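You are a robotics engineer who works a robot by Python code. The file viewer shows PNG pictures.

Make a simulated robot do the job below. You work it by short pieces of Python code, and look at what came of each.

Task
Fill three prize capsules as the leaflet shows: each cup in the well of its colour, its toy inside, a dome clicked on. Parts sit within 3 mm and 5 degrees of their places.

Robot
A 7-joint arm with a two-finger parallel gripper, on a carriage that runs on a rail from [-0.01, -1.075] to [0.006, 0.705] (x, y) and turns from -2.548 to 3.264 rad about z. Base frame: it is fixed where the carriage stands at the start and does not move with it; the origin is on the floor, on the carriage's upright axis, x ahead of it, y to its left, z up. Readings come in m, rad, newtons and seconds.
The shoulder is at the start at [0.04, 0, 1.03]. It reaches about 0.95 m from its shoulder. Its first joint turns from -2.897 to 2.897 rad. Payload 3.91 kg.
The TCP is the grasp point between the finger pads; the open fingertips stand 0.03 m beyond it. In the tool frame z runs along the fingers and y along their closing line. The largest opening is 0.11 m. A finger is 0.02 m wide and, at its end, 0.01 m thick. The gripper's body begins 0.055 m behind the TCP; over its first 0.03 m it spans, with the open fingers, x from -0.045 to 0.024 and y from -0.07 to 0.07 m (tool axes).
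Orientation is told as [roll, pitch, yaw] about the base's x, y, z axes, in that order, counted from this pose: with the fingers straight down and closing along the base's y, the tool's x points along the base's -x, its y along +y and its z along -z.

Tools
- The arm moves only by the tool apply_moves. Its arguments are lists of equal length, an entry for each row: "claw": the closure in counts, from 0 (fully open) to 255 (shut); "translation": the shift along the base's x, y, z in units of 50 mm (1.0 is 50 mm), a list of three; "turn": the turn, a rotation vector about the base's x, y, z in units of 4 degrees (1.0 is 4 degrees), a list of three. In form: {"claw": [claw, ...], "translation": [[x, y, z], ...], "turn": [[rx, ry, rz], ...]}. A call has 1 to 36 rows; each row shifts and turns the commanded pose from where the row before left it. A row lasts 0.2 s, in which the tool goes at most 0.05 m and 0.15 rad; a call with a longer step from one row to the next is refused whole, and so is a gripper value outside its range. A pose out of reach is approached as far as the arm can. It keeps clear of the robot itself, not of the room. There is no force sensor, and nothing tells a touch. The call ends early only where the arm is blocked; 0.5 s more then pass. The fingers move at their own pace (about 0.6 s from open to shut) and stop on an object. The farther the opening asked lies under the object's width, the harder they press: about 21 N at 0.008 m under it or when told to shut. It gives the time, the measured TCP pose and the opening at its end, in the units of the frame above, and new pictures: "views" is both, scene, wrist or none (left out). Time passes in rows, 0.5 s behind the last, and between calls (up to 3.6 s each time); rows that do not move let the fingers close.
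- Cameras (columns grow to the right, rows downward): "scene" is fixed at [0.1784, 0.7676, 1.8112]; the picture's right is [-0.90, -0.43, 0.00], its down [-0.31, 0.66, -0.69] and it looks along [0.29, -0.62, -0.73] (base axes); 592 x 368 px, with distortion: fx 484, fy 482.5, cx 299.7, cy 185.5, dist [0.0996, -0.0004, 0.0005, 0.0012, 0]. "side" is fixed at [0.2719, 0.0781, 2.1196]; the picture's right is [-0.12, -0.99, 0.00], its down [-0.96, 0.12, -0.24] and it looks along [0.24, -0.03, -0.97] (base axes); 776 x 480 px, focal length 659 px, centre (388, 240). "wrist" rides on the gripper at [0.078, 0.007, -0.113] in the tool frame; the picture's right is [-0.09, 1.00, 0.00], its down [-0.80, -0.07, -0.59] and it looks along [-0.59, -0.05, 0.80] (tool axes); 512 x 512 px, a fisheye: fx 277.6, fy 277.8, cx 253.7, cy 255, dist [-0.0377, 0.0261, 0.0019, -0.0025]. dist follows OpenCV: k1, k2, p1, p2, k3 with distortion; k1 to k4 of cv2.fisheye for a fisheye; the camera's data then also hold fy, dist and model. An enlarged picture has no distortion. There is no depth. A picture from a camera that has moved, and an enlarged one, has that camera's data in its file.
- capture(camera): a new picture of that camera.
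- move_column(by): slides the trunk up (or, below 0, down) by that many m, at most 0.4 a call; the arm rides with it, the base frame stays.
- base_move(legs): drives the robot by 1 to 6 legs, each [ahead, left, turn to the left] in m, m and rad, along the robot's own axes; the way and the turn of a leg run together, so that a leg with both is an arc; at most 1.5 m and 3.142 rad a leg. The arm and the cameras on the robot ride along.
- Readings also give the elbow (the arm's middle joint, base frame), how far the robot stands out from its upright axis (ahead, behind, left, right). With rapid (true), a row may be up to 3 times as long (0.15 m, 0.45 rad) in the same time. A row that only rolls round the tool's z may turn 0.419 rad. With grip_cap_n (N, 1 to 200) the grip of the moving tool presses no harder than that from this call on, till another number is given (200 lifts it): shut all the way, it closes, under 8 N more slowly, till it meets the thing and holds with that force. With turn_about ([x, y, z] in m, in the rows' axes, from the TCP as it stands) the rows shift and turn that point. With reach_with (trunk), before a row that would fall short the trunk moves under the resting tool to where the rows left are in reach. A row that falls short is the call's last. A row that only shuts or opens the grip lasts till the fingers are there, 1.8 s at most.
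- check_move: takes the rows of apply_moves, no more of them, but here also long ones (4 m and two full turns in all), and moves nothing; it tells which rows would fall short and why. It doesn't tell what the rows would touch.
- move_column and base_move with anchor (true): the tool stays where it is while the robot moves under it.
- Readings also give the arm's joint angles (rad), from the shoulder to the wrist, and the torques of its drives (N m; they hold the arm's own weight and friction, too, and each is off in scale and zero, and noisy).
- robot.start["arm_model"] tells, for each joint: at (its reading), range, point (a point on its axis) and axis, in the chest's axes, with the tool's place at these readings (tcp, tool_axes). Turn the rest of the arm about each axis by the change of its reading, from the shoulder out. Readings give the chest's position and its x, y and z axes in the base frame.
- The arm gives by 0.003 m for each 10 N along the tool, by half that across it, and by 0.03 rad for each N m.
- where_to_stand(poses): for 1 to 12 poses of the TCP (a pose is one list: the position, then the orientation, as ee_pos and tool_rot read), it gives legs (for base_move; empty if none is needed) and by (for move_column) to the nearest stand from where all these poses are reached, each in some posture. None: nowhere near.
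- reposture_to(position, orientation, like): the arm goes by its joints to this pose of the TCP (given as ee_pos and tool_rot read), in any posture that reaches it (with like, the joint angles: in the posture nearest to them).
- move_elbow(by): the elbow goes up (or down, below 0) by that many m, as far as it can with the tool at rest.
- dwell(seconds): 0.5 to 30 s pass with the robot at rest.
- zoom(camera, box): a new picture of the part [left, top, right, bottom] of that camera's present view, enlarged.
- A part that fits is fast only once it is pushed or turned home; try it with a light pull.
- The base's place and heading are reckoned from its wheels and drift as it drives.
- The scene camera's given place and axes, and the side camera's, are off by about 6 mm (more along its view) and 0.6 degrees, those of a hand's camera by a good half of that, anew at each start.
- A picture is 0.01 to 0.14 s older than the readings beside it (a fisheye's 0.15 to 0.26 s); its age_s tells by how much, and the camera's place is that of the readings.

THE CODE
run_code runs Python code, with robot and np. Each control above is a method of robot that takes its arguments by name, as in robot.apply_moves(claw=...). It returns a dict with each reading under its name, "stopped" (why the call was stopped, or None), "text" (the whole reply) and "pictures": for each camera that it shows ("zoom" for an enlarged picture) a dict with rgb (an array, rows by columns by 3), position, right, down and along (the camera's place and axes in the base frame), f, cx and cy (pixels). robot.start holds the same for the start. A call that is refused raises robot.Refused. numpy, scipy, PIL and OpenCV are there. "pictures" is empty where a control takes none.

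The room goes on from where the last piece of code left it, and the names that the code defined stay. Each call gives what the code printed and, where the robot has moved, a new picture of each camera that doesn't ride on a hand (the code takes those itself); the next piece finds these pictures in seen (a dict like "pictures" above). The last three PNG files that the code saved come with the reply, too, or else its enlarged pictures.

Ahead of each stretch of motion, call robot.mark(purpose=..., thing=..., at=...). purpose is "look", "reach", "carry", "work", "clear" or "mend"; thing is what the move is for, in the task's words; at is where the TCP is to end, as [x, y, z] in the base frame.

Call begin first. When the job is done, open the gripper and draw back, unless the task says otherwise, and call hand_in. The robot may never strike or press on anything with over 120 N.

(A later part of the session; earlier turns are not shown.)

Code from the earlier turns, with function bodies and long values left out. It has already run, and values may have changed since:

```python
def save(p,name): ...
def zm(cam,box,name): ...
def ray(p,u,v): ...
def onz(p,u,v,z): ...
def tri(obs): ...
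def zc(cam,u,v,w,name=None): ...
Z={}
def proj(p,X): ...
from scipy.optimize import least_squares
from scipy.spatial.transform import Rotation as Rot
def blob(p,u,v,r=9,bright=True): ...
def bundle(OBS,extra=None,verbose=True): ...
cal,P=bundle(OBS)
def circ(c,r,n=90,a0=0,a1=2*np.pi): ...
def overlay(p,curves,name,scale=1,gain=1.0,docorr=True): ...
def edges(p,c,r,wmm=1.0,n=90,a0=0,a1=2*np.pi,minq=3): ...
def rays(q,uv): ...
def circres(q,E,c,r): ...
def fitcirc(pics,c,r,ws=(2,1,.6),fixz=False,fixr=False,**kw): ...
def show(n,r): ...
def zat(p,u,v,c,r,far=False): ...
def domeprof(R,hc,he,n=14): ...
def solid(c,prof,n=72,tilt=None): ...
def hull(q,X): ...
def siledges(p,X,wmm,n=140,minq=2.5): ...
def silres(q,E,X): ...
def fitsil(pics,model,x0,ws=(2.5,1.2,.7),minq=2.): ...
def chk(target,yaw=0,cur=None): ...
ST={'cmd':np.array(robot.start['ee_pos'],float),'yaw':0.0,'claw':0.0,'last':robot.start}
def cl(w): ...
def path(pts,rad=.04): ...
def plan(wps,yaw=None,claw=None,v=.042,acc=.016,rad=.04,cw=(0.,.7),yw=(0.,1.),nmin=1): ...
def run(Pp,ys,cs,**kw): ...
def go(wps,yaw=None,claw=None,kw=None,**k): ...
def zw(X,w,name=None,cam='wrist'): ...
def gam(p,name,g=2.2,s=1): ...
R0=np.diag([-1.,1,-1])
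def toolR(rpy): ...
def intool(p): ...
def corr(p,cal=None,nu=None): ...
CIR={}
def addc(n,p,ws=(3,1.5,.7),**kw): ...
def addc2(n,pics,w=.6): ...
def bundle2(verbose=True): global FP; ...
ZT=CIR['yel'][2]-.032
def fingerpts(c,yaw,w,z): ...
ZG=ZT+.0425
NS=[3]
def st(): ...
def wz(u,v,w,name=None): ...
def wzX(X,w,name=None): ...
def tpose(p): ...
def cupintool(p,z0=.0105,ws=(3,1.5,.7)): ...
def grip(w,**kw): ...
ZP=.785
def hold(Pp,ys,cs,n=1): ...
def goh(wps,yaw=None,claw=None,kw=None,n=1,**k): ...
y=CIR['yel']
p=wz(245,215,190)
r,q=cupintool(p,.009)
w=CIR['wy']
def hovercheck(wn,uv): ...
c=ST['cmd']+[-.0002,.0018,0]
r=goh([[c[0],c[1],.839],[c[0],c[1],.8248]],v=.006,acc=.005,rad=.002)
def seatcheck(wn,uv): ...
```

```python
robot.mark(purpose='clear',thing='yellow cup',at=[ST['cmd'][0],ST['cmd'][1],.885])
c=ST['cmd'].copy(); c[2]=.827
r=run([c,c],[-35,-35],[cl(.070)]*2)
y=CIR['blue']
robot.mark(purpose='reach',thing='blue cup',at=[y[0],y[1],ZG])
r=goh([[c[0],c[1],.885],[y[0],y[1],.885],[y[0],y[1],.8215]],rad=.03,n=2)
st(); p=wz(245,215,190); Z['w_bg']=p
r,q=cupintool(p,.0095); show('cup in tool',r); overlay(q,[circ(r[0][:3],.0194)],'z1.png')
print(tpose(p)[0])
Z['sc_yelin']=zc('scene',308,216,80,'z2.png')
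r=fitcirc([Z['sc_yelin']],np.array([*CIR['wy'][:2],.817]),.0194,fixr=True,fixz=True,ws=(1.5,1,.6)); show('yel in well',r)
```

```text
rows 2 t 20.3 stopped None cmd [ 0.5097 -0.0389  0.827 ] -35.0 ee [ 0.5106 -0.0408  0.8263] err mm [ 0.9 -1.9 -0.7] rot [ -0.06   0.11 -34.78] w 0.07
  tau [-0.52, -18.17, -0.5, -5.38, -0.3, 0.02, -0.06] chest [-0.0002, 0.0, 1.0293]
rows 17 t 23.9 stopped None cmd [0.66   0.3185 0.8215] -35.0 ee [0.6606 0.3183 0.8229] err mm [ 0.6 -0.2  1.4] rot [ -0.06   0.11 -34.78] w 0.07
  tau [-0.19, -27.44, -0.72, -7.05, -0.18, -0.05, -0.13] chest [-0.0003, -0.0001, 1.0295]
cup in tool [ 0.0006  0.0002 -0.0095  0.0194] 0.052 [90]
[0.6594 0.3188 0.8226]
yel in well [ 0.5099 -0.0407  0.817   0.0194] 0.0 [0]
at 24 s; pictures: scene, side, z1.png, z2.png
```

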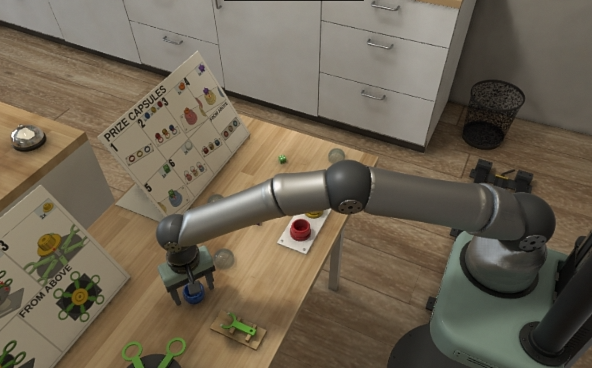

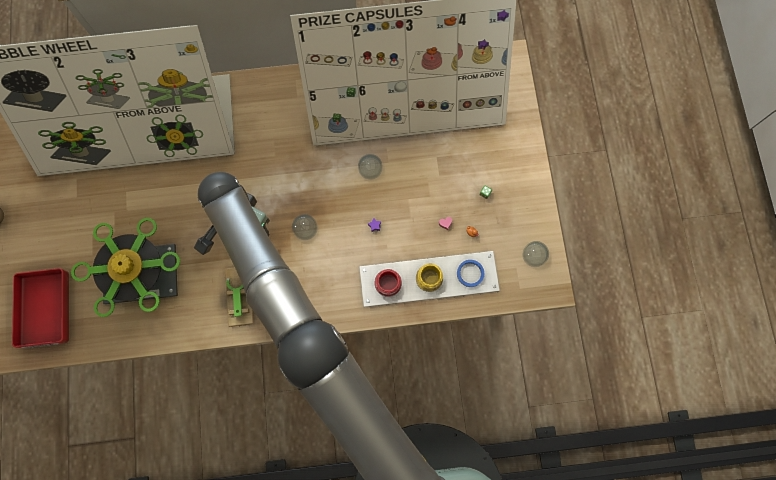

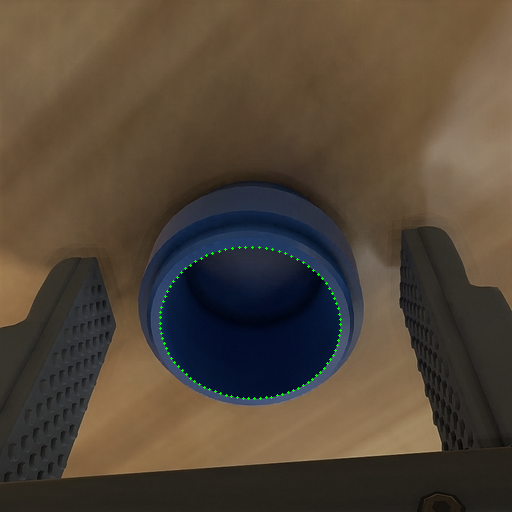

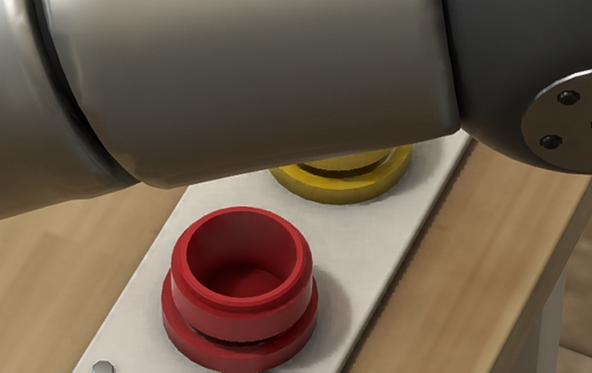

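```python
Z['sd_in1']=zc('side',408,280,90); Z['sd_duck']=zc('side',472,231,40); Z['sd_die']=zc('side',486,191,40)
r=grip(.040); assert .045<r['gripper_width']<.053
w=CIR['wb']; c=ST['cmd'].copy()
robot.mark(purpose='carry',thing='blue cup',at=[w[0],w[1],ZP+.0415])
t=[w[0]-.0003,w[1]+.0017]
r=goh([[c[0],c[1],.885],[t[0],t[1],.885],[t[0],t[1],.843]],rad=.03,n=2)
h=hovercheck('wb',(326,183))
```

```text
rows 1 t 24.4 stopped None cmd [0.66   0.3185 0.8215] -35.0 ee [0.6607 0.3184 0.8228] err mm [ 0.7 -0.1  1.3] rot [ -0.06   0.11 -34.78] w 0.0479
  tau [-0.26, -27.09, -0.62, -7.86, -0.2, 0.01, -0.13] chest [-0.0002, 0.0, 1.0295]
rows 18 t 28.1 stopped None cmd [ 0.5091 -0.1241  0.843 ] -35.0 ee [ 0.5086 -0.1262  0.8432] err mm [-0.5 -2.1  0.2] rot [ -0.06   0.11 -34.78] w 0.0483
  tau [-0.34, -19.33, -0.36, -5.27, -0.2, 0.01, -0.06] chest [-0.0002, 0.0, 1.0295]
tool [ 0.5092 -0.1272  0.8428]
cup in tool [ 0.001  -0.0001 -0.0102  0.0194] 0.034 [90]
cup both [ 0.5099 -0.1277  0.8329  0.0194] 0.065 [90, 32]
well in wrist [ 0.5099 -0.1264  0.7931  0.0279] 0.051 [90]
cup in wrist [ 0.5099 -0.1276  0.8329  0.0194] 0.041 [90]
cup in scene [ 0.5091 -0.1284  0.8329  0.0194] 0.248 [40]
shift wrist [-0.0386  1.2142] shift scene [0.2634 2.6097]
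at 28 s; pictures: scene, side, z1.png, z2.png
```

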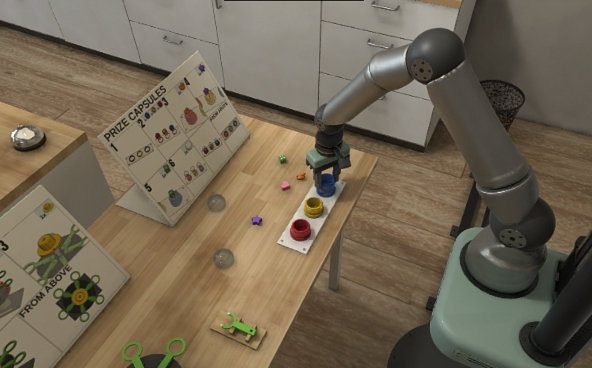

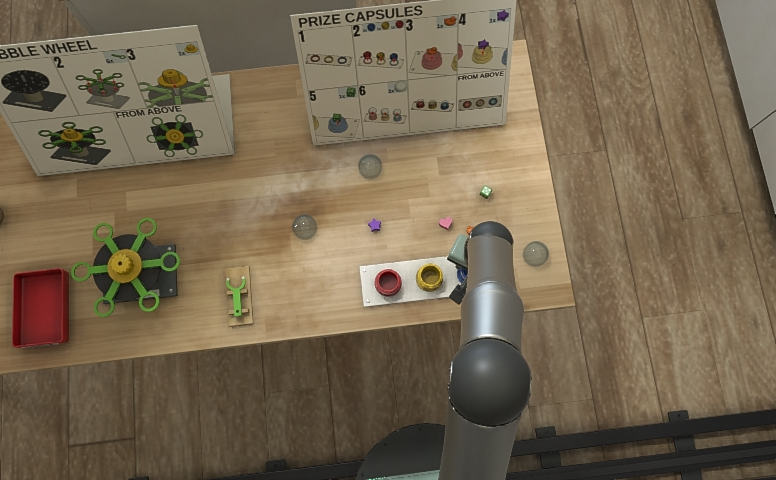

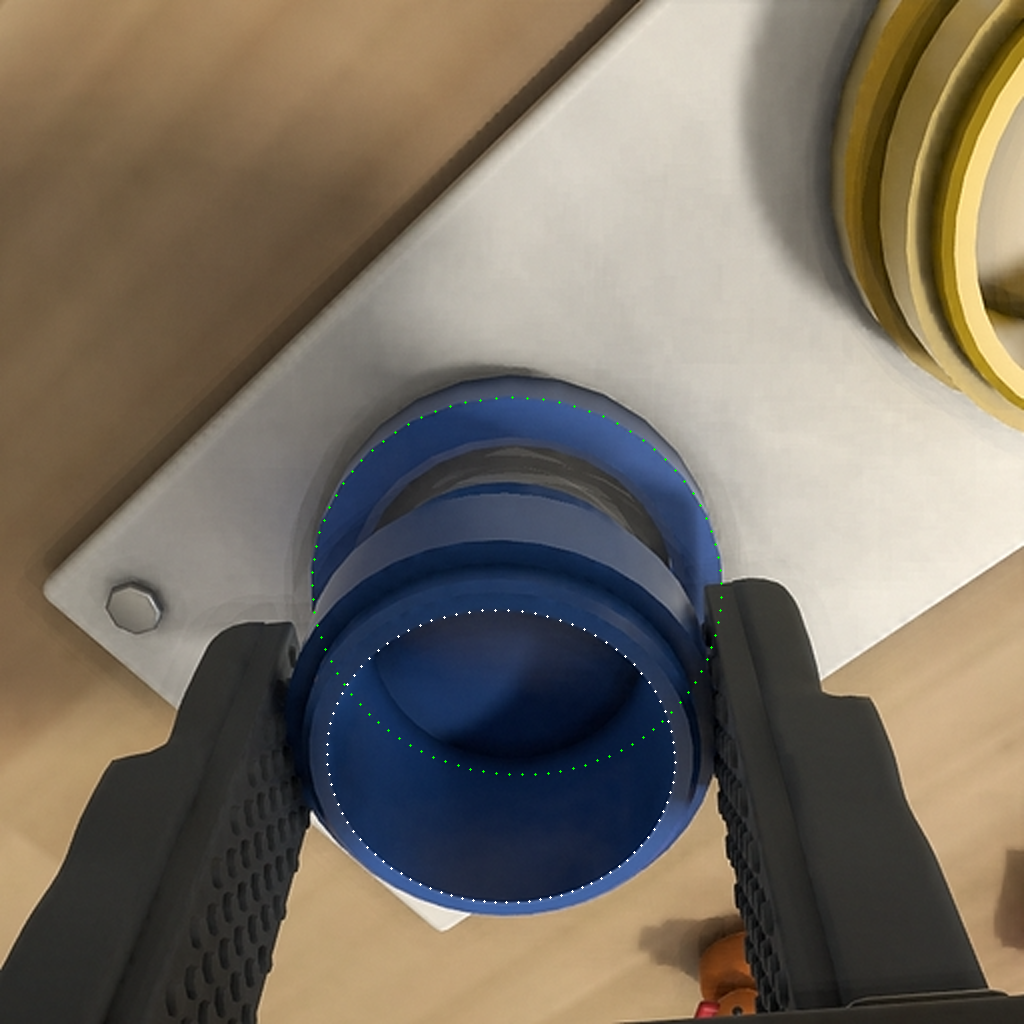

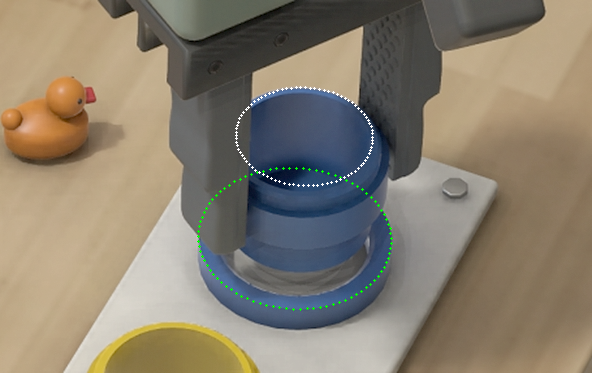

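```python
c=ST['cmd']+[0,.0013,0]
r=goh([[c[0],c[1],.839],[c[0],c[1],.8255]],v=.006,acc=.005,rad=.002)
seatcheck('wb',(326,183))
save(Z['sd_duck'],'z1.png')
Z['sc_duck']=zc('scene',301,176,30,'z3.png')
```

```text
rows 6 t 29.4 stopped None cmd [ 0.5091 -0.1228  0.8255] -35.0 ee [ 0.5095 -0.1246  0.8275] err mm [ 0.4 -1.8  2. ] rot [  0.     0.17 -35.07] w 0.0481
  tau [-0.5, -16.08, 0.08, -4.94, 0.02, -0.43, -0.13] chest [-0.0006, 0.0, 1.0296]
[ 0.5102 -0.1249  0.828 ]
cup in tool [ 0.0008 -0.0001 -0.01    0.0194] 0.034 [90]
cup both [ 0.5109 -0.1255  0.8179  0.0194] 0.06 [90, 30]
at 29 s; pictures: scene, side, z2.png, z1.png, z3.png
```

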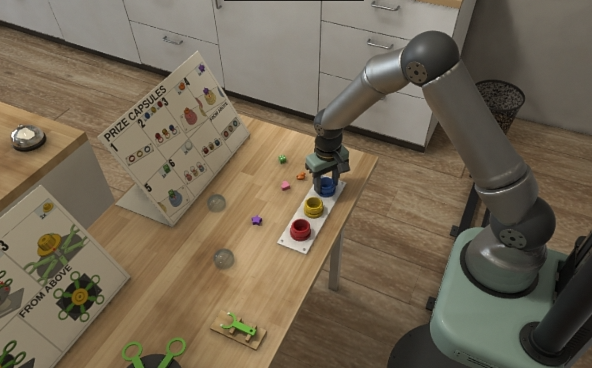

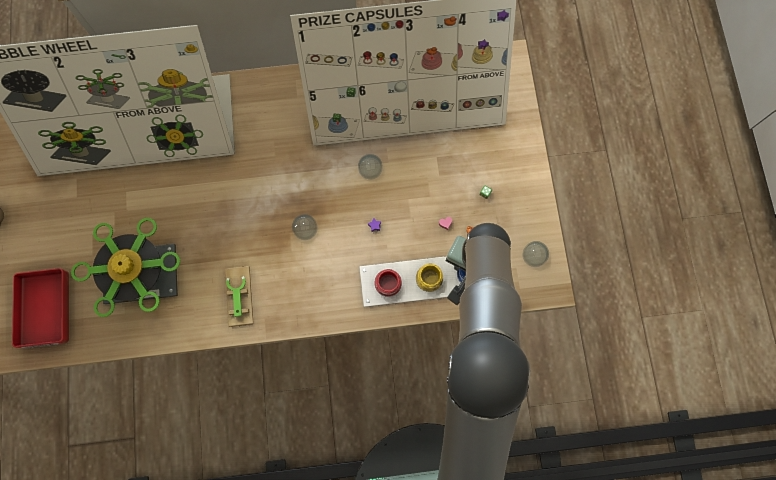

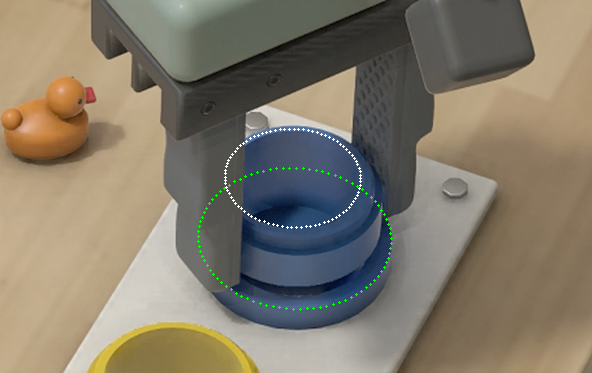

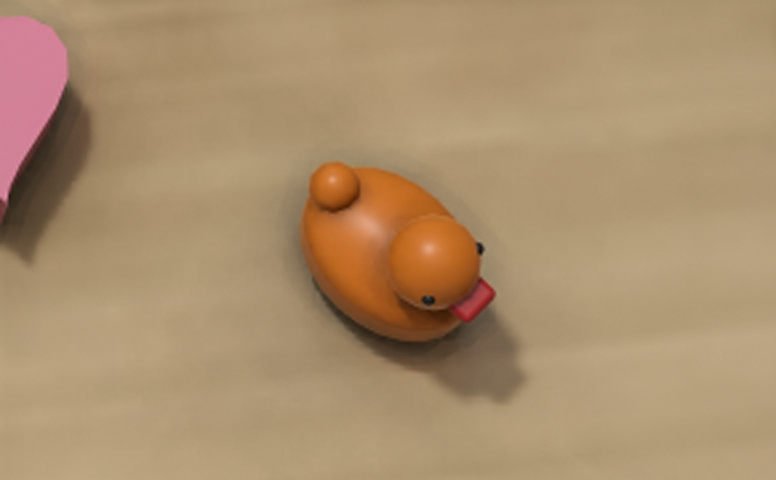

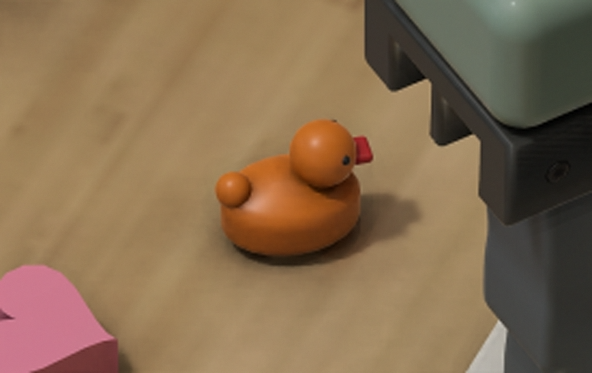

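```python
sd,sc=corr(Z['sd_duck']),corr(Z['sc_duck'])
head=tri([(sd,434.5,262),(sc,322,153)]); tail=tri([(sd,334.5,186),(sc,233.5,189)]); beak=tri([(sd,476,302),(sc,364,149)])
print(head,tail,beak); dv=head[0]-tail[0]; hd=np.degrees(np.arctan2(dv[1],dv[0])); print('heading',hd)
def ell(c,a,b,ang,n=60):
    t=np.linspace(0,2*np.pi,n,endpoint=False)
    return Rot.from_euler('z',ang,degrees=True).apply(np.c_[a*np.cos(t),b*np.sin(t),0*t])+c
u=dv[:2]/np.linalg.norm(dv[:2]); DC=np.r_[tail[0][:2]+u*.0102,ZT]; print(DC)
cur=[ell(DC+[0,0,z],.0125,.0088,hd) for z in (0,.006)]
a=overlay(Z['sd_duck'],cur,'z1.png'); b=overlay(Z['sc_duck'],cur,'z2.png')
Sx=np.array([P['s%d'%i] for i in range(1,6)]); SC=Sx.mean(0); an=np.degrees(np.arctan2(*(Sx-SC)[:,1::-1].T)); print(SC,an,(an+36)%72-36,np.linalg.norm(Sx-SC,axis=1))
RA=np.degrees(np.arctan2(*((P['b3']+P['b4']-P['b1']-P['b2'])[1::-1]))); print('rack',RA)
cur=ST['cmd']
pts=[[.598,-.142,.815],[.51,.044,.85],[.635,.057,.815],[.51,-.04,.85],[.678,-.185,.82],[.51,-.126,.85]]; yaws=[39,89.6,91.6,89.6,140.8,-.4]
tr=np.diff(np.vstack([cur,pts]),axis=0)/.05; tu=np.diff(np.r_[-35,yaws])/4
print(robot.check_move(claw=[100]*6,translation=tr.tolist(),turn=[[0,0,float(t)] for t in tu])['text']); print(ST['last']['joint angles'])
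```

```text
(array([ 0.5922, -0.1469,  0.7963]), [np.float64(4.577270557859944e-05), np.float64(4.577270557851019e-05)]) (array([ 0.605 , -0.1364,  0.7912]), [np.float64(5.5287246605363945e-05), np.float64(5.528724660564504e-05)]) (array([ 0.5862, -0.1515,  0.7957]), [np.float64(0.00014499109177392973), np.float64(0.00014499109177402224)])
heading -140.75013705279952
[ 0.5971 -0.1429  0.779 ]
[0.6355 0.0567 0.7916] [   1.899   -70.3655 -142.4351  145.7271   73.6503] [1.899  1.6345 1.5649 1.7271 1.6503] [0.0149 0.0149 0.015  0.0148 0.0149]
rack -90.380595134326
every row is in reach
[0.169, 0.641, -0.112, 1.922, 0.119, 0.588, 0.251]
at 29 s; pictures: scene, side, z1.png, z2.png
```

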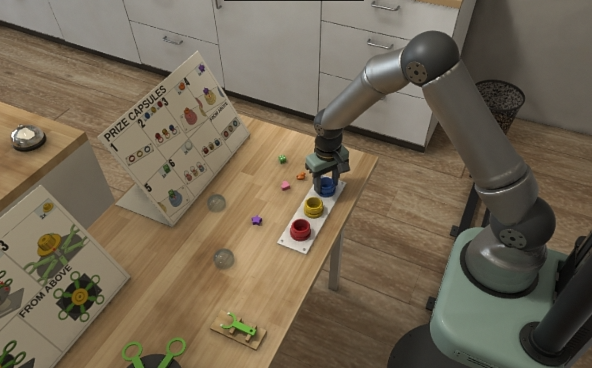

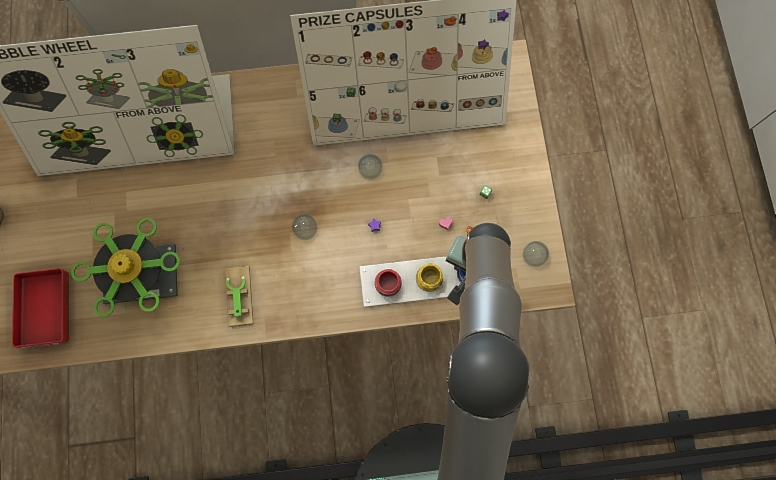

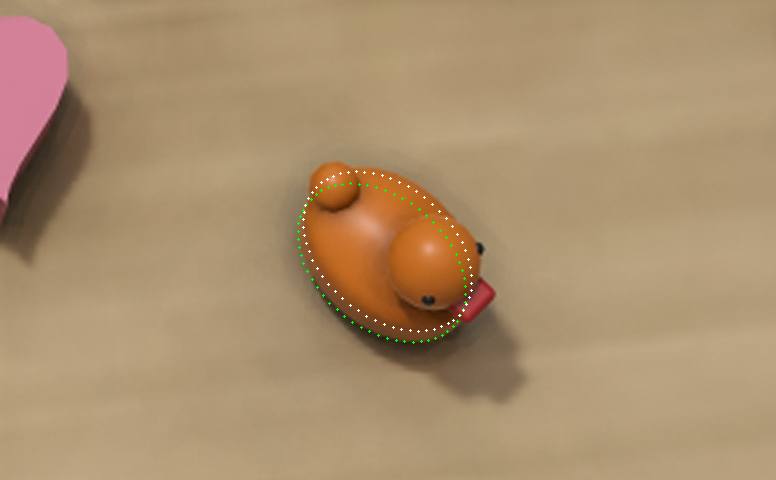

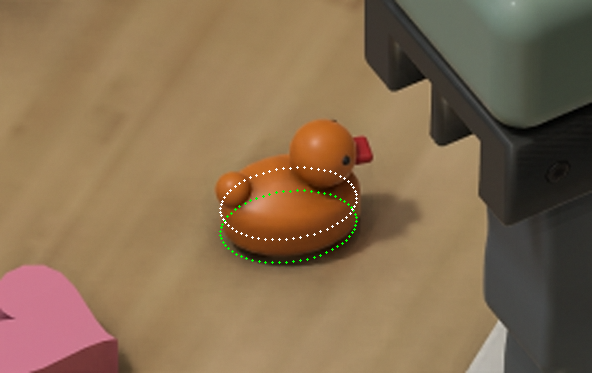

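```python
ST['cmd']=ST['cmd']+np.array([.0003,-.0017,0])
robot.mark(purpose='clear',thing='blue cup',at=[ST['cmd'][0],ST['cmd'][1],.875])
c=ST['cmd'].copy(); c[2]=.827
r=run([c,c],[-35,-35],[cl(.066)]*2)
robot.mark(purpose='reach',thing='duck',at=[DC[0],DC[1],.813])
r=goh([[c[0],c[1],.875],[DC[0],DC[1],.875],[DC[0],DC[1],.813]],yaw=39.25,claw=cl(.036),rad=.022,cw=(.36,.7),yw=(.15,.85),n=2)
st(); p=wz(247,185,110); Z['w_duck']=p
def tq(p):
    q=intool(p)
    for k in ('position','right','down','along'): q[k]=R0@q[k]
    return q
overlay(tq(p),[ell(np.array([0,0,-.033+z]),.0125,.0088,0) for z in (0,.006)]+[np.array([[-.0064,0,-.033+.0173],[.0102,0,-.033+.0122]])],'z1.png',2)
print(tpose(p)[0])
s=zc('scene',301,174,40,'z2.png')
```

```text
rows 2 t 30.0 stopped None cmd [ 0.5094 -0.1245  0.827 ] -35.0 ee [ 0.5076 -0.1245  0.8265] err mm [-1.8 -0.  -0.5] rot [  0.     0.11 -35.01] w 0.0664
  tau [-0.36, -19.29, -0.73, -5.21, -0.19, -0.09, -0.1] chest [-0.0003, 0.0001, 1.0294]
rows 18 t 33.7 stopped None cmd [ 0.5971 -0.1429  0.813 ] 39.25 ee [ 0.5969 -0.1421  0.8125] err mm [-0.2  0.8 -0.5] rot [ 0.06  0.   39.3 ] w 0.036
  tau [-0.19, -22.62, 1.48, -5.81, -0.21, -0.04, -0.05] chest [0.0012, -0.0004, 1.0302]
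[ 0.5972 -0.1417  0.8124]
at 34 s; pictures: scene, side, z1.png, z2.png
```

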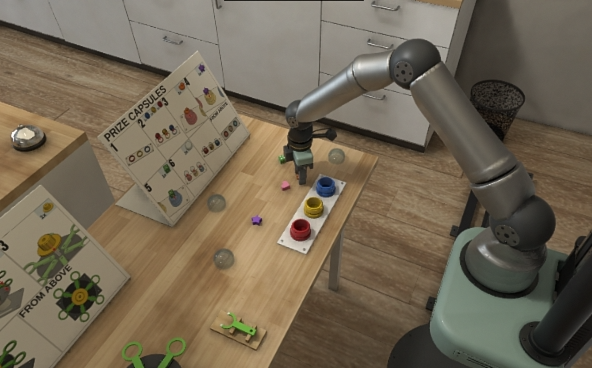

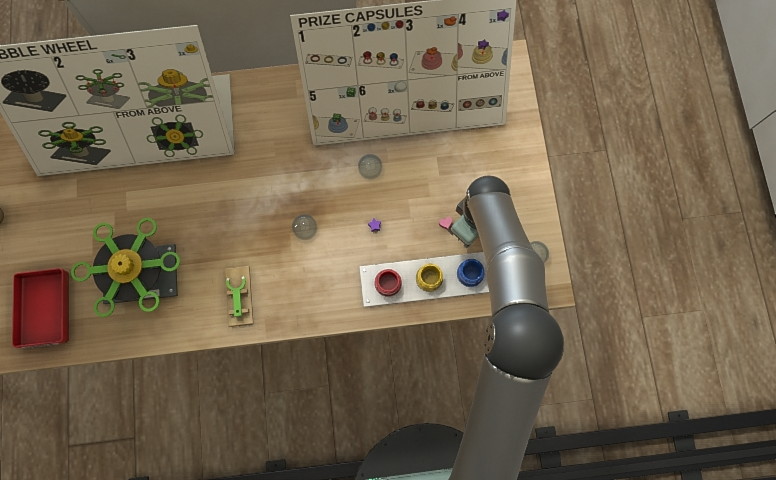

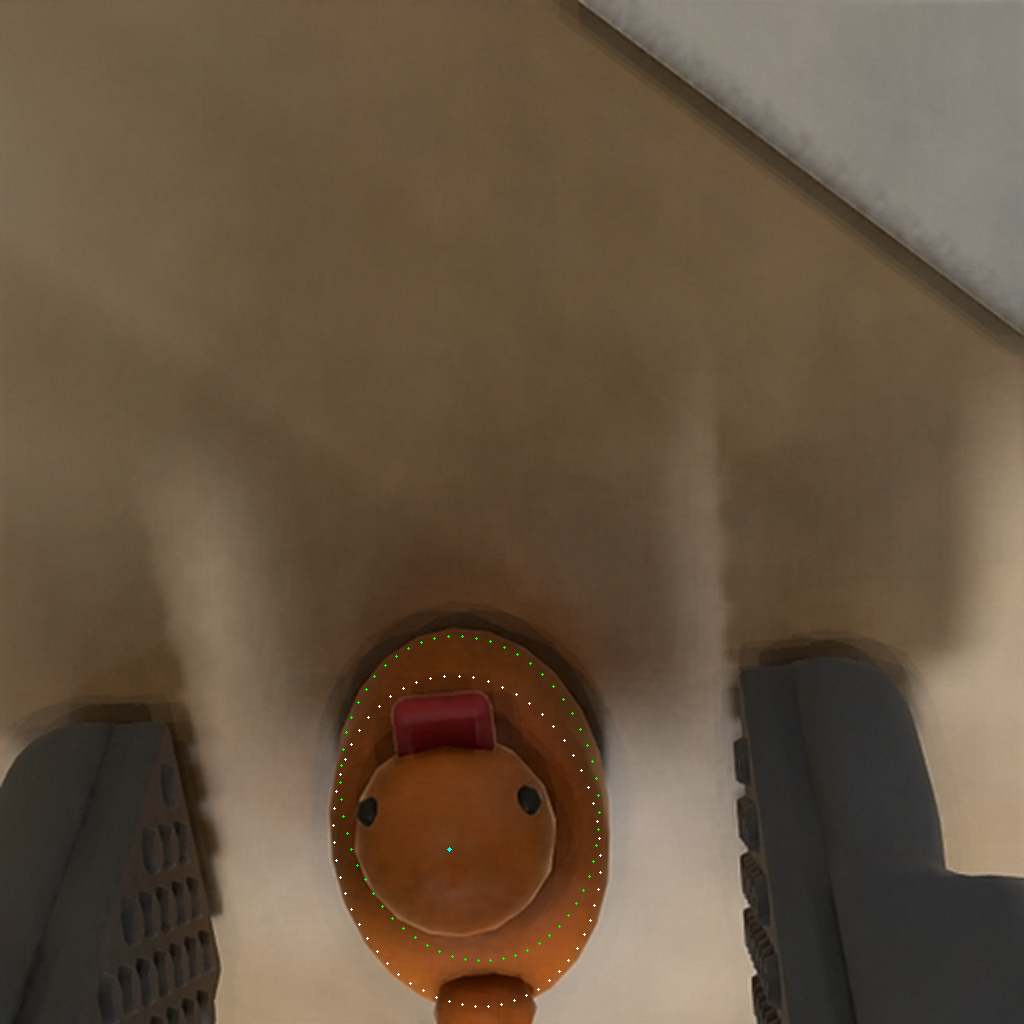

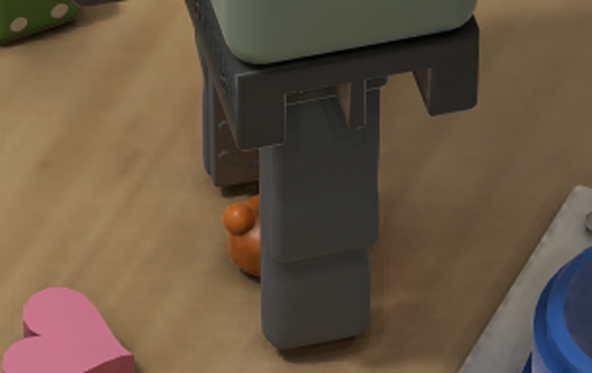

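```python
r=grip(.012); assert .013<r['gripper_width']<.021
c=ST['cmd'].copy(); RC=np.array([.5100,.0443,.8175])
robot.mark(purpose='carry',thing='duck',at=[RC[0],RC[1],.849])
r=goh([[c[0],c[1],.878],[RC[0],RC[1],.878],[RC[0],RC[1],.855]],yaw=89.6,rad=.03,yw=(.12,.9),n=2)
def toyhover(name,cc,uv):
    st(); p=wz(247,205,130); Z[name]=p; T,Rr=tpose(p); print('tool',T)
    s=zc('scene',*uv,50)
    r=fitcirc([p],cc,.0194,fixr=True,fixz=True,ws=(2.5,1.2,.6)); show('cup in wrist',r)
    print('shift',(r[0][:2]-T[:2])*1000)
    overlay(p,[circ(r[0][:3],.0194)],'z1.png',2); save(s,'z2.png')
    return p,r[0],T
p,cc,T=toyhover('w_duck2',RC,(300,224))
overlay(tq(p),[ell(np.array([0,0,-.033+z]),.0125,.0088,0) for z in (0,.006)]+[np.array([[-.0064,0,-.033+.0173],[.0102,0,-.033+.0122]])],'z3.png',2);
```

```text
rows 1 t 34.5 stopped None cmd [ 0.5971 -0.1429  0.813 ] 39.25 ee [ 0.5969 -0.1422  0.8124] err mm [-0.2  0.7 -0.6] rot [ 0.06  0.   39.3 ] w 0.0169
  tau [0.23, -22.42, 1.04, -6.06, -0.21, 0.02, -0.11] chest [0.0012, -0.0004, 1.0302]
rows 12 t 37.0 stopped None cmd [0.51   0.0443 0.855 ] 89.6 ee [0.5099 0.0437 0.8568] err mm [-0.1 -0.6  1.8] rot [-0.06  0.11 89.44] w 0.0169
  tau [0.42, -18.14, 1.91, -5.83, -0.12, 0.04, -0.05] chest [0.0011, -0.0004, 1.0302]
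tool [0.5111 0.0454 0.8566]
cup in wrist [0.5105 0.046  0.8175 0.0194] 0.08 [56]
shift [-0.62    0.6127]
at 37 s; pictures: scene, side, z1.png, z2.png, z3.png
```

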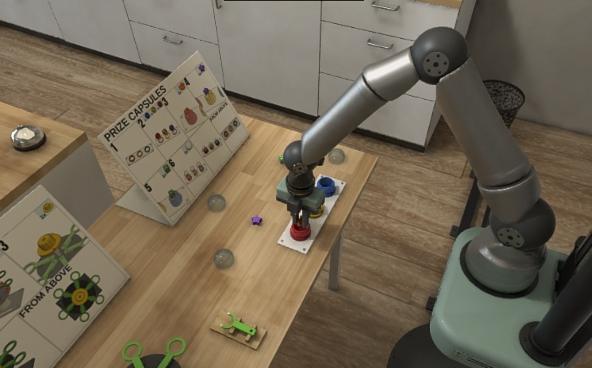

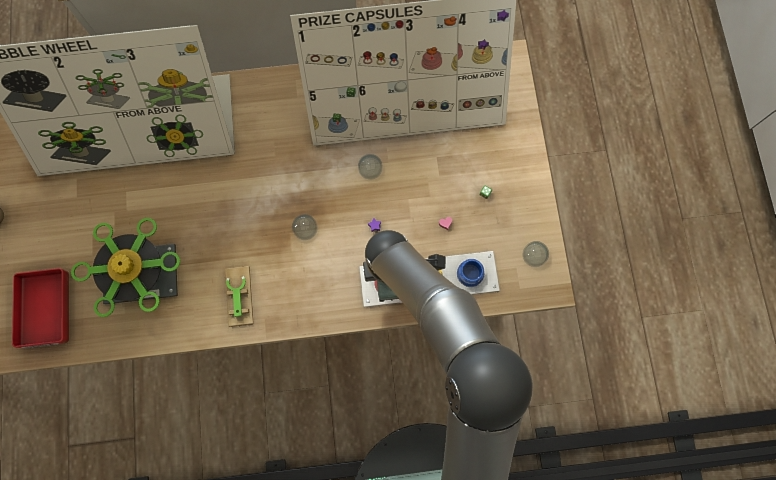

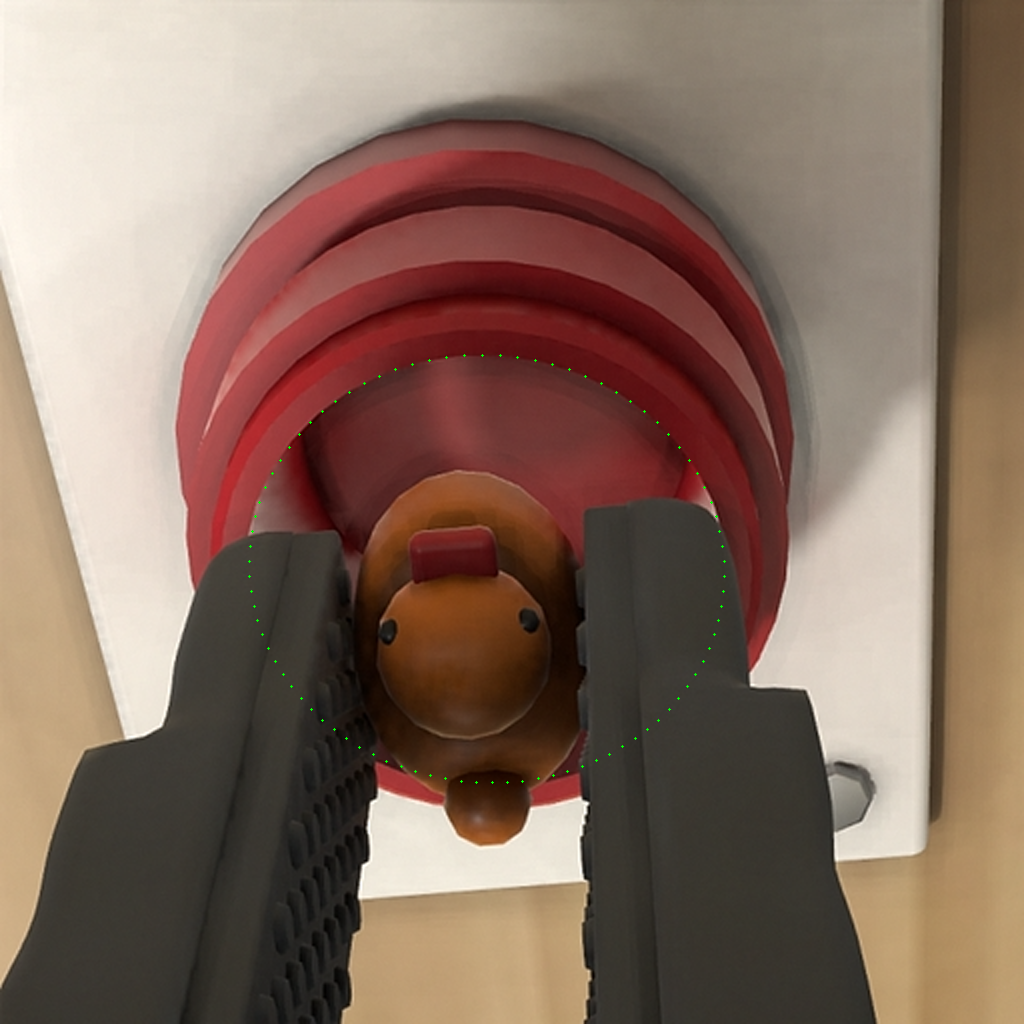

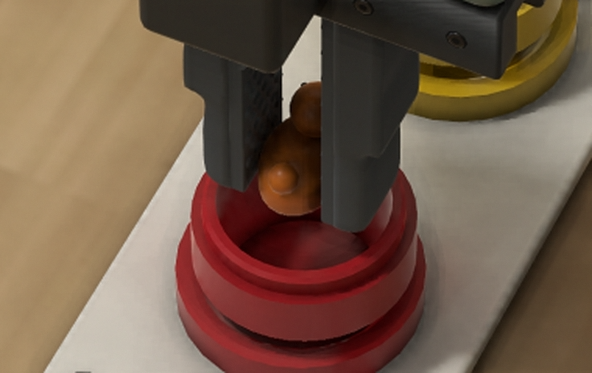

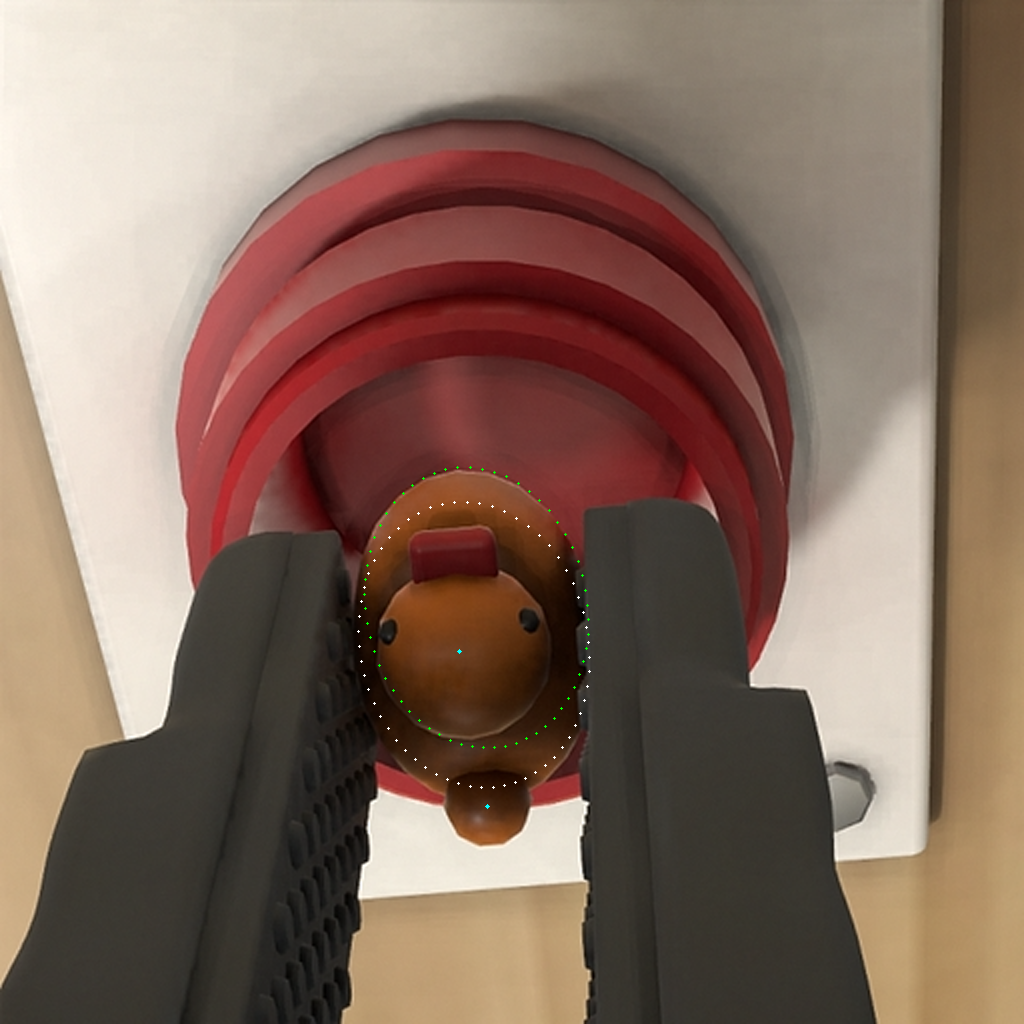

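```python
c=ST['cmd']+[-.0005,.0004,-.0073]
Pp,ys,cs=hold(*plan([c],yaw=91.0,v=.005,acc=.005),2)
r=run(Pp,ys,cs)
r=run([c,c,c],[91.]*3,[cl(.026)]*3)
st(); p=wz(247,195,130,'z1.png'); s=zc('scene',300,224,50,'z2.png')
```

```text
rows 5 t 38.1 stopped None cmd [0.5095 0.0447 0.8477] 91.0 ee [0.5102 0.0453 0.8492] err mm [0.7 0.6 1.5] rot [ 0.   -0.06 91.04] w 0.0169
  tau [0.01, -17.1, 1.97, -5.03, -0.18, -0.03, -0.11] chest [0.0011, -0.0004, 1.0302]
rows 3 t 39.1 stopped None cmd [0.5095 0.0447 0.8477] 91.0 ee [0.5103 0.0452 0.8492] err mm [0.8 0.5 1.5] rot [ 0.   -0.06 91.04] w 0.0259
  tau [-0.27, -16.39, 1.8, -5.06, -0.12, 0.08, -0.12] chest [0.0011, -0.0004, 1.0302]
at 39 s; pictures: scene, side, z1.png, z2.png
```

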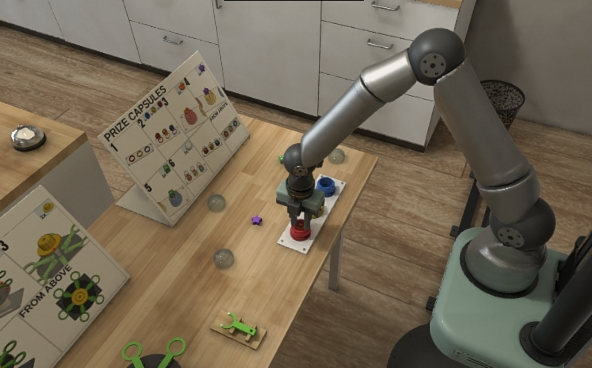

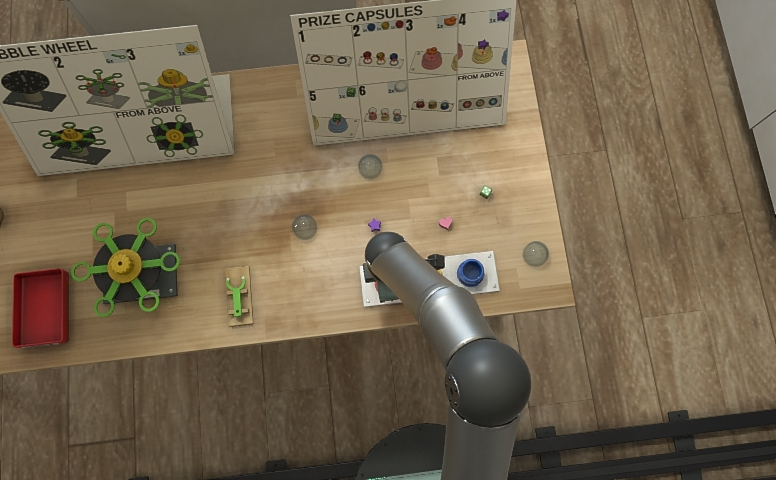

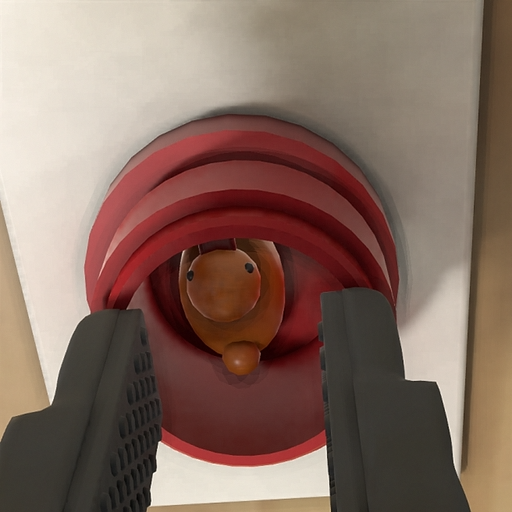

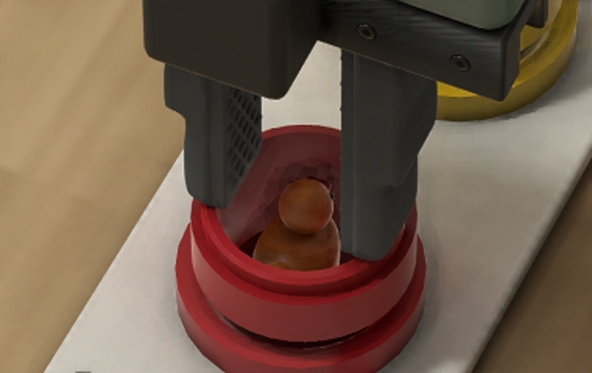

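```python
Z['w_duck3']=p; Z['sc_duck3']=s
H=tri([(corr(p),224,286),(corr(s),306,207)]); print(H)
r=fitcirc([p],RC,.0194,fixr=True,fixz=True,ws=(2.5,1.2,.6)); show('cup in wrist',r)
r=fitcirc([s],RC,.0194,fixr=True,fixz=True,ws=(2.5,1.2,.6)); show('cup in scene',r)
for zf in (.787,.788,.789):
    h=onz(corr(p),224,286,zf+.0173); t=onz(corr(p),241,358,zf+.0122); d=h-t
    print(zf,h,t,np.degrees(np.arctan2(d[1],d[0])),np.linalg.norm(d[:2]),t+d*.0102/np.linalg.norm(d[:2]), onz(corr(s),306,207,zf+.0173))
```

```text
(array([0.5126, 0.0376, 0.8055]), [np.float64(0.000342984326375558), np.float64(0.0003429843263755622)])
cup in wrist [0.5103 0.0442 0.8175 0.0194] 0.195 [61]
cup in scene [0.5096 0.0448 0.8175 0.0194] 0.068 [51]
0.787 [0.513  0.0382 0.8043] [0.512  0.0548 0.7992] -86.32970819605285 0.01663327587475638 [0.5126 0.0446 0.8023] [0.5126 0.0367 0.8043]
0.788 [0.5129 0.0378 0.8053] [0.5119 0.0543 0.8002] -86.34333914726349 0.016542690329009718 [0.5125 0.0441 0.8033] [0.5123 0.0375 0.8053]
0.789 [0.5128 0.0373 0.8063] [0.5118 0.0537 0.8012] -86.35712020214476 0.016452105729869583 [0.5125 0.0435 0.8044] [0.512  0.0382 0.8063]
at 39 s; pictures: none, as the robot has not moved
```

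```python
c=ST['cmd'].copy(); g=np.array([SC[0]+.0014-.0005,SC[1]-.0003,.8165])
robot.mark(purpose='reach',thing='star',at=list(g))
r=goh([[c[0],c[1],.872],[g[0],g[1],.872],g],yaw=91.7,claw=cl(.044),rad=.025,cw=(.2,.7),n=2)
st(); p=wz(247,215,110); Z['w_star']=p; T,Rr=tpose(p); print(T)
overlay(p,[Sx],'z1.png',2)
s=zc('scene',257,216,40,'z2.png')
```

```text
rows 10 t 41.2 stopped None cmd [0.6364 0.0564 0.8165] 91.7 ee [0.6376 0.0565 0.8159] err mm [ 1.2  0.1 -0.6] rot [-0.17 -0.06 91.39] w 0.0437
  tau [-0.07, -23.74, 2.32, -5.78, -0.22, -0.05, -0.06] chest [0.0011, -0.0004, 1.0302]
[0.6374 0.0561 0.8143]
at 41 s; pictures: scene, side, z1.png, z2.png
```

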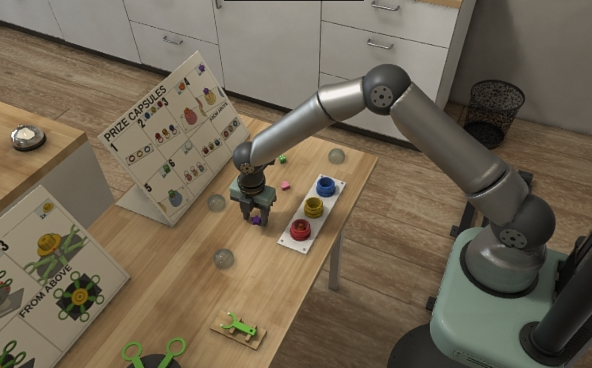

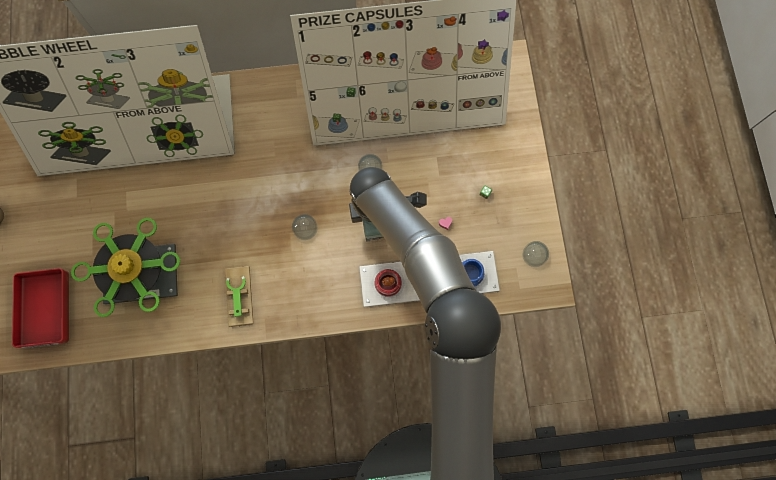

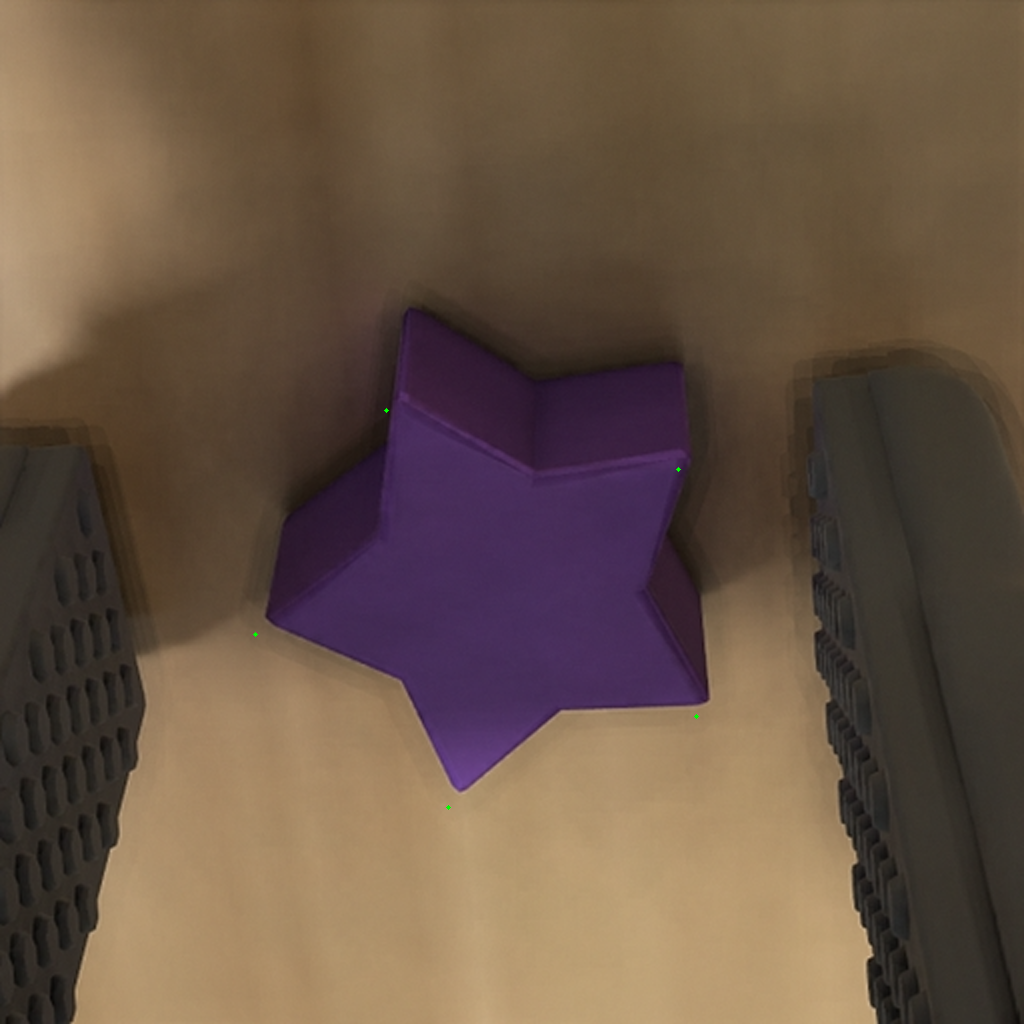

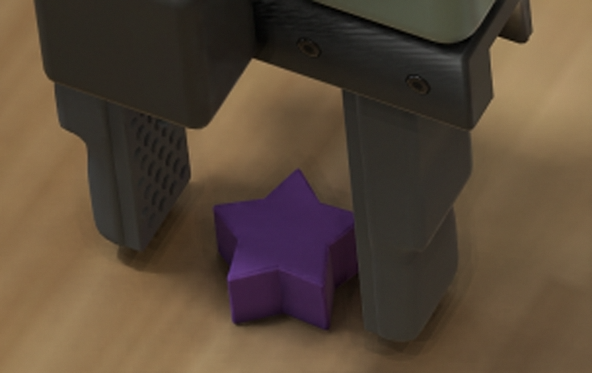

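```python
def starfit(q,uv,z0,R=.0149,fixz=False):
    uv=np.array(uv,float)
    X=np.array([onz(q,u,v,z0) for u,v in uv]); c=X.mean(0); a=np.arctan2(X[:,1]-c[1],X[:,0]-c[0])
    k=np.round((a-a[0])/(2*np.pi/5))
    def f(x):
        aa=x[3]+k*2*np.pi/5; return np.r_[(proj(q,np.c_[x[0]+R*np.cos(aa),x[1]+R*np.sin(aa),np.full(len(aa),x[2])])-uv).ravel(),(x[2]-z0)*(1e6 if fixz else 0)]
    s=least_squares(f,[*c,a[0]],x_scale=[1e-3]*3+[.1]); return s.x[:3],np.degrees(s.x[3]),np.abs(s.fun).max()
uv=(np.array([(266,617),(400,397),(688,455),(709,701),(460,792)])+.5)/2-.5
print(starfit(corr(tq(p)),uv,-.0235)); print(starfit(corr(tq(p)),uv,-.0230,fixz=True))
Z['sd_duckin']=zc('side',388,282,40,'z1.png')
```

```text
(array([ 0.0002,  0.0027, -0.0236]), np.float64(-89.72435883009214), np.float64(0.99940960411368))
(array([-0.0002,  0.0028, -0.023 ]), np.float64(-89.72439365497789), np.float64(1.1272109928606824))
at 41 s; pictures: z1.png
```

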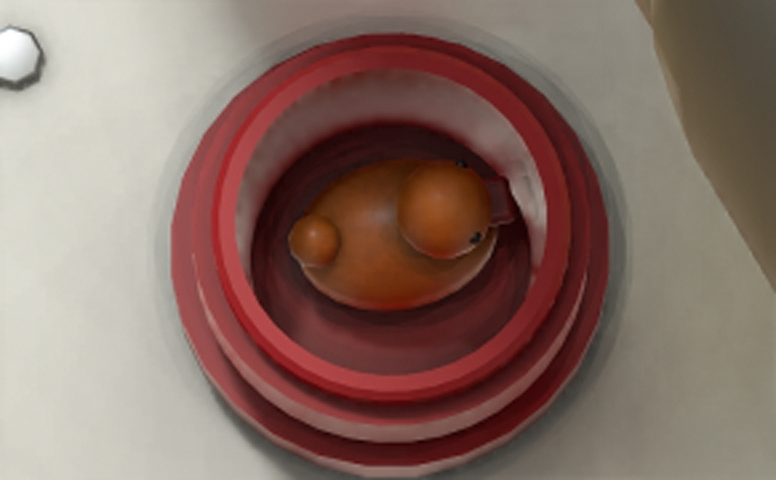

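```python
sd=corr(Z['sd_duckin']); h=onz(sd,445,210,.8053); t=onz(sd,315,240,.8002); d=h-t; print('duck',np.degrees(np.arctan2(d[1],d[0])),t+d*.0102/np.linalg.norm(d[:2]))
c=ST['cmd']+[-.0012,0,0]
r=run([c,c],[91.7]*2,[cl(.044),cl(.018)],grip_cap_n=5)
if r['gripper_width']>.030: r=run([c]*3,[91.7]*3,[cl(.018)]*3)
assert .022<r['gripper_width']<.030
YC=np.array([.5099,-.0407,.8175])
robot.mark(purpose='carry',thing='star',at=[YC[0]+.0014,YC[1],.849])
t=[YC[0]+.0014-.0006,YC[1]+.0003]
r=goh([[c[0],c[1],.88],[t[0],t[1],.88],[t[0],t[1],.858]],yaw=89.6,rad=.028,n=2)
p,cc,T=toyhover('w_star2',YC,(314,202))
```

```text
duck -87.03648222229427 [0.512  0.0436 0.8033]
rows 2 t 42.7 stopped None cmd [0.6352 0.0564 0.8165] 91.7 ee [0.636  0.0579 0.8163] err mm [ 0.8  1.5 -0.2] rot [-0.17  0.06 91.85] w 0.0276
  tau [-0.09, -23.25, 2.72, -6.42, -0.2, -0.04, -0.09] chest [0.0012, -0.0004, 1.0302]
rows 11 t 45.0 stopped None cmd [ 0.5107 -0.0404  0.858 ] 89.6 ee [ 0.5114 -0.04    0.8574] err mm [ 0.7  0.4 -0.6] rot [ 0.34 -0.17 89.9 ] w 0.0275
  tau [0.02, -17.79, 1.9, -5.51, -0.19, 0.03, -0.04] chest [0.0011, -0.0004, 1.0302]
tool [ 0.5104 -0.0408  0.8586]
cup in wrist [ 0.5111 -0.0413  0.8175  0.0194] 0.102 [61]
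shift [ 0.6664 -0.4958]
at 45 s; pictures: scene, side, z1.png, z2.png
```

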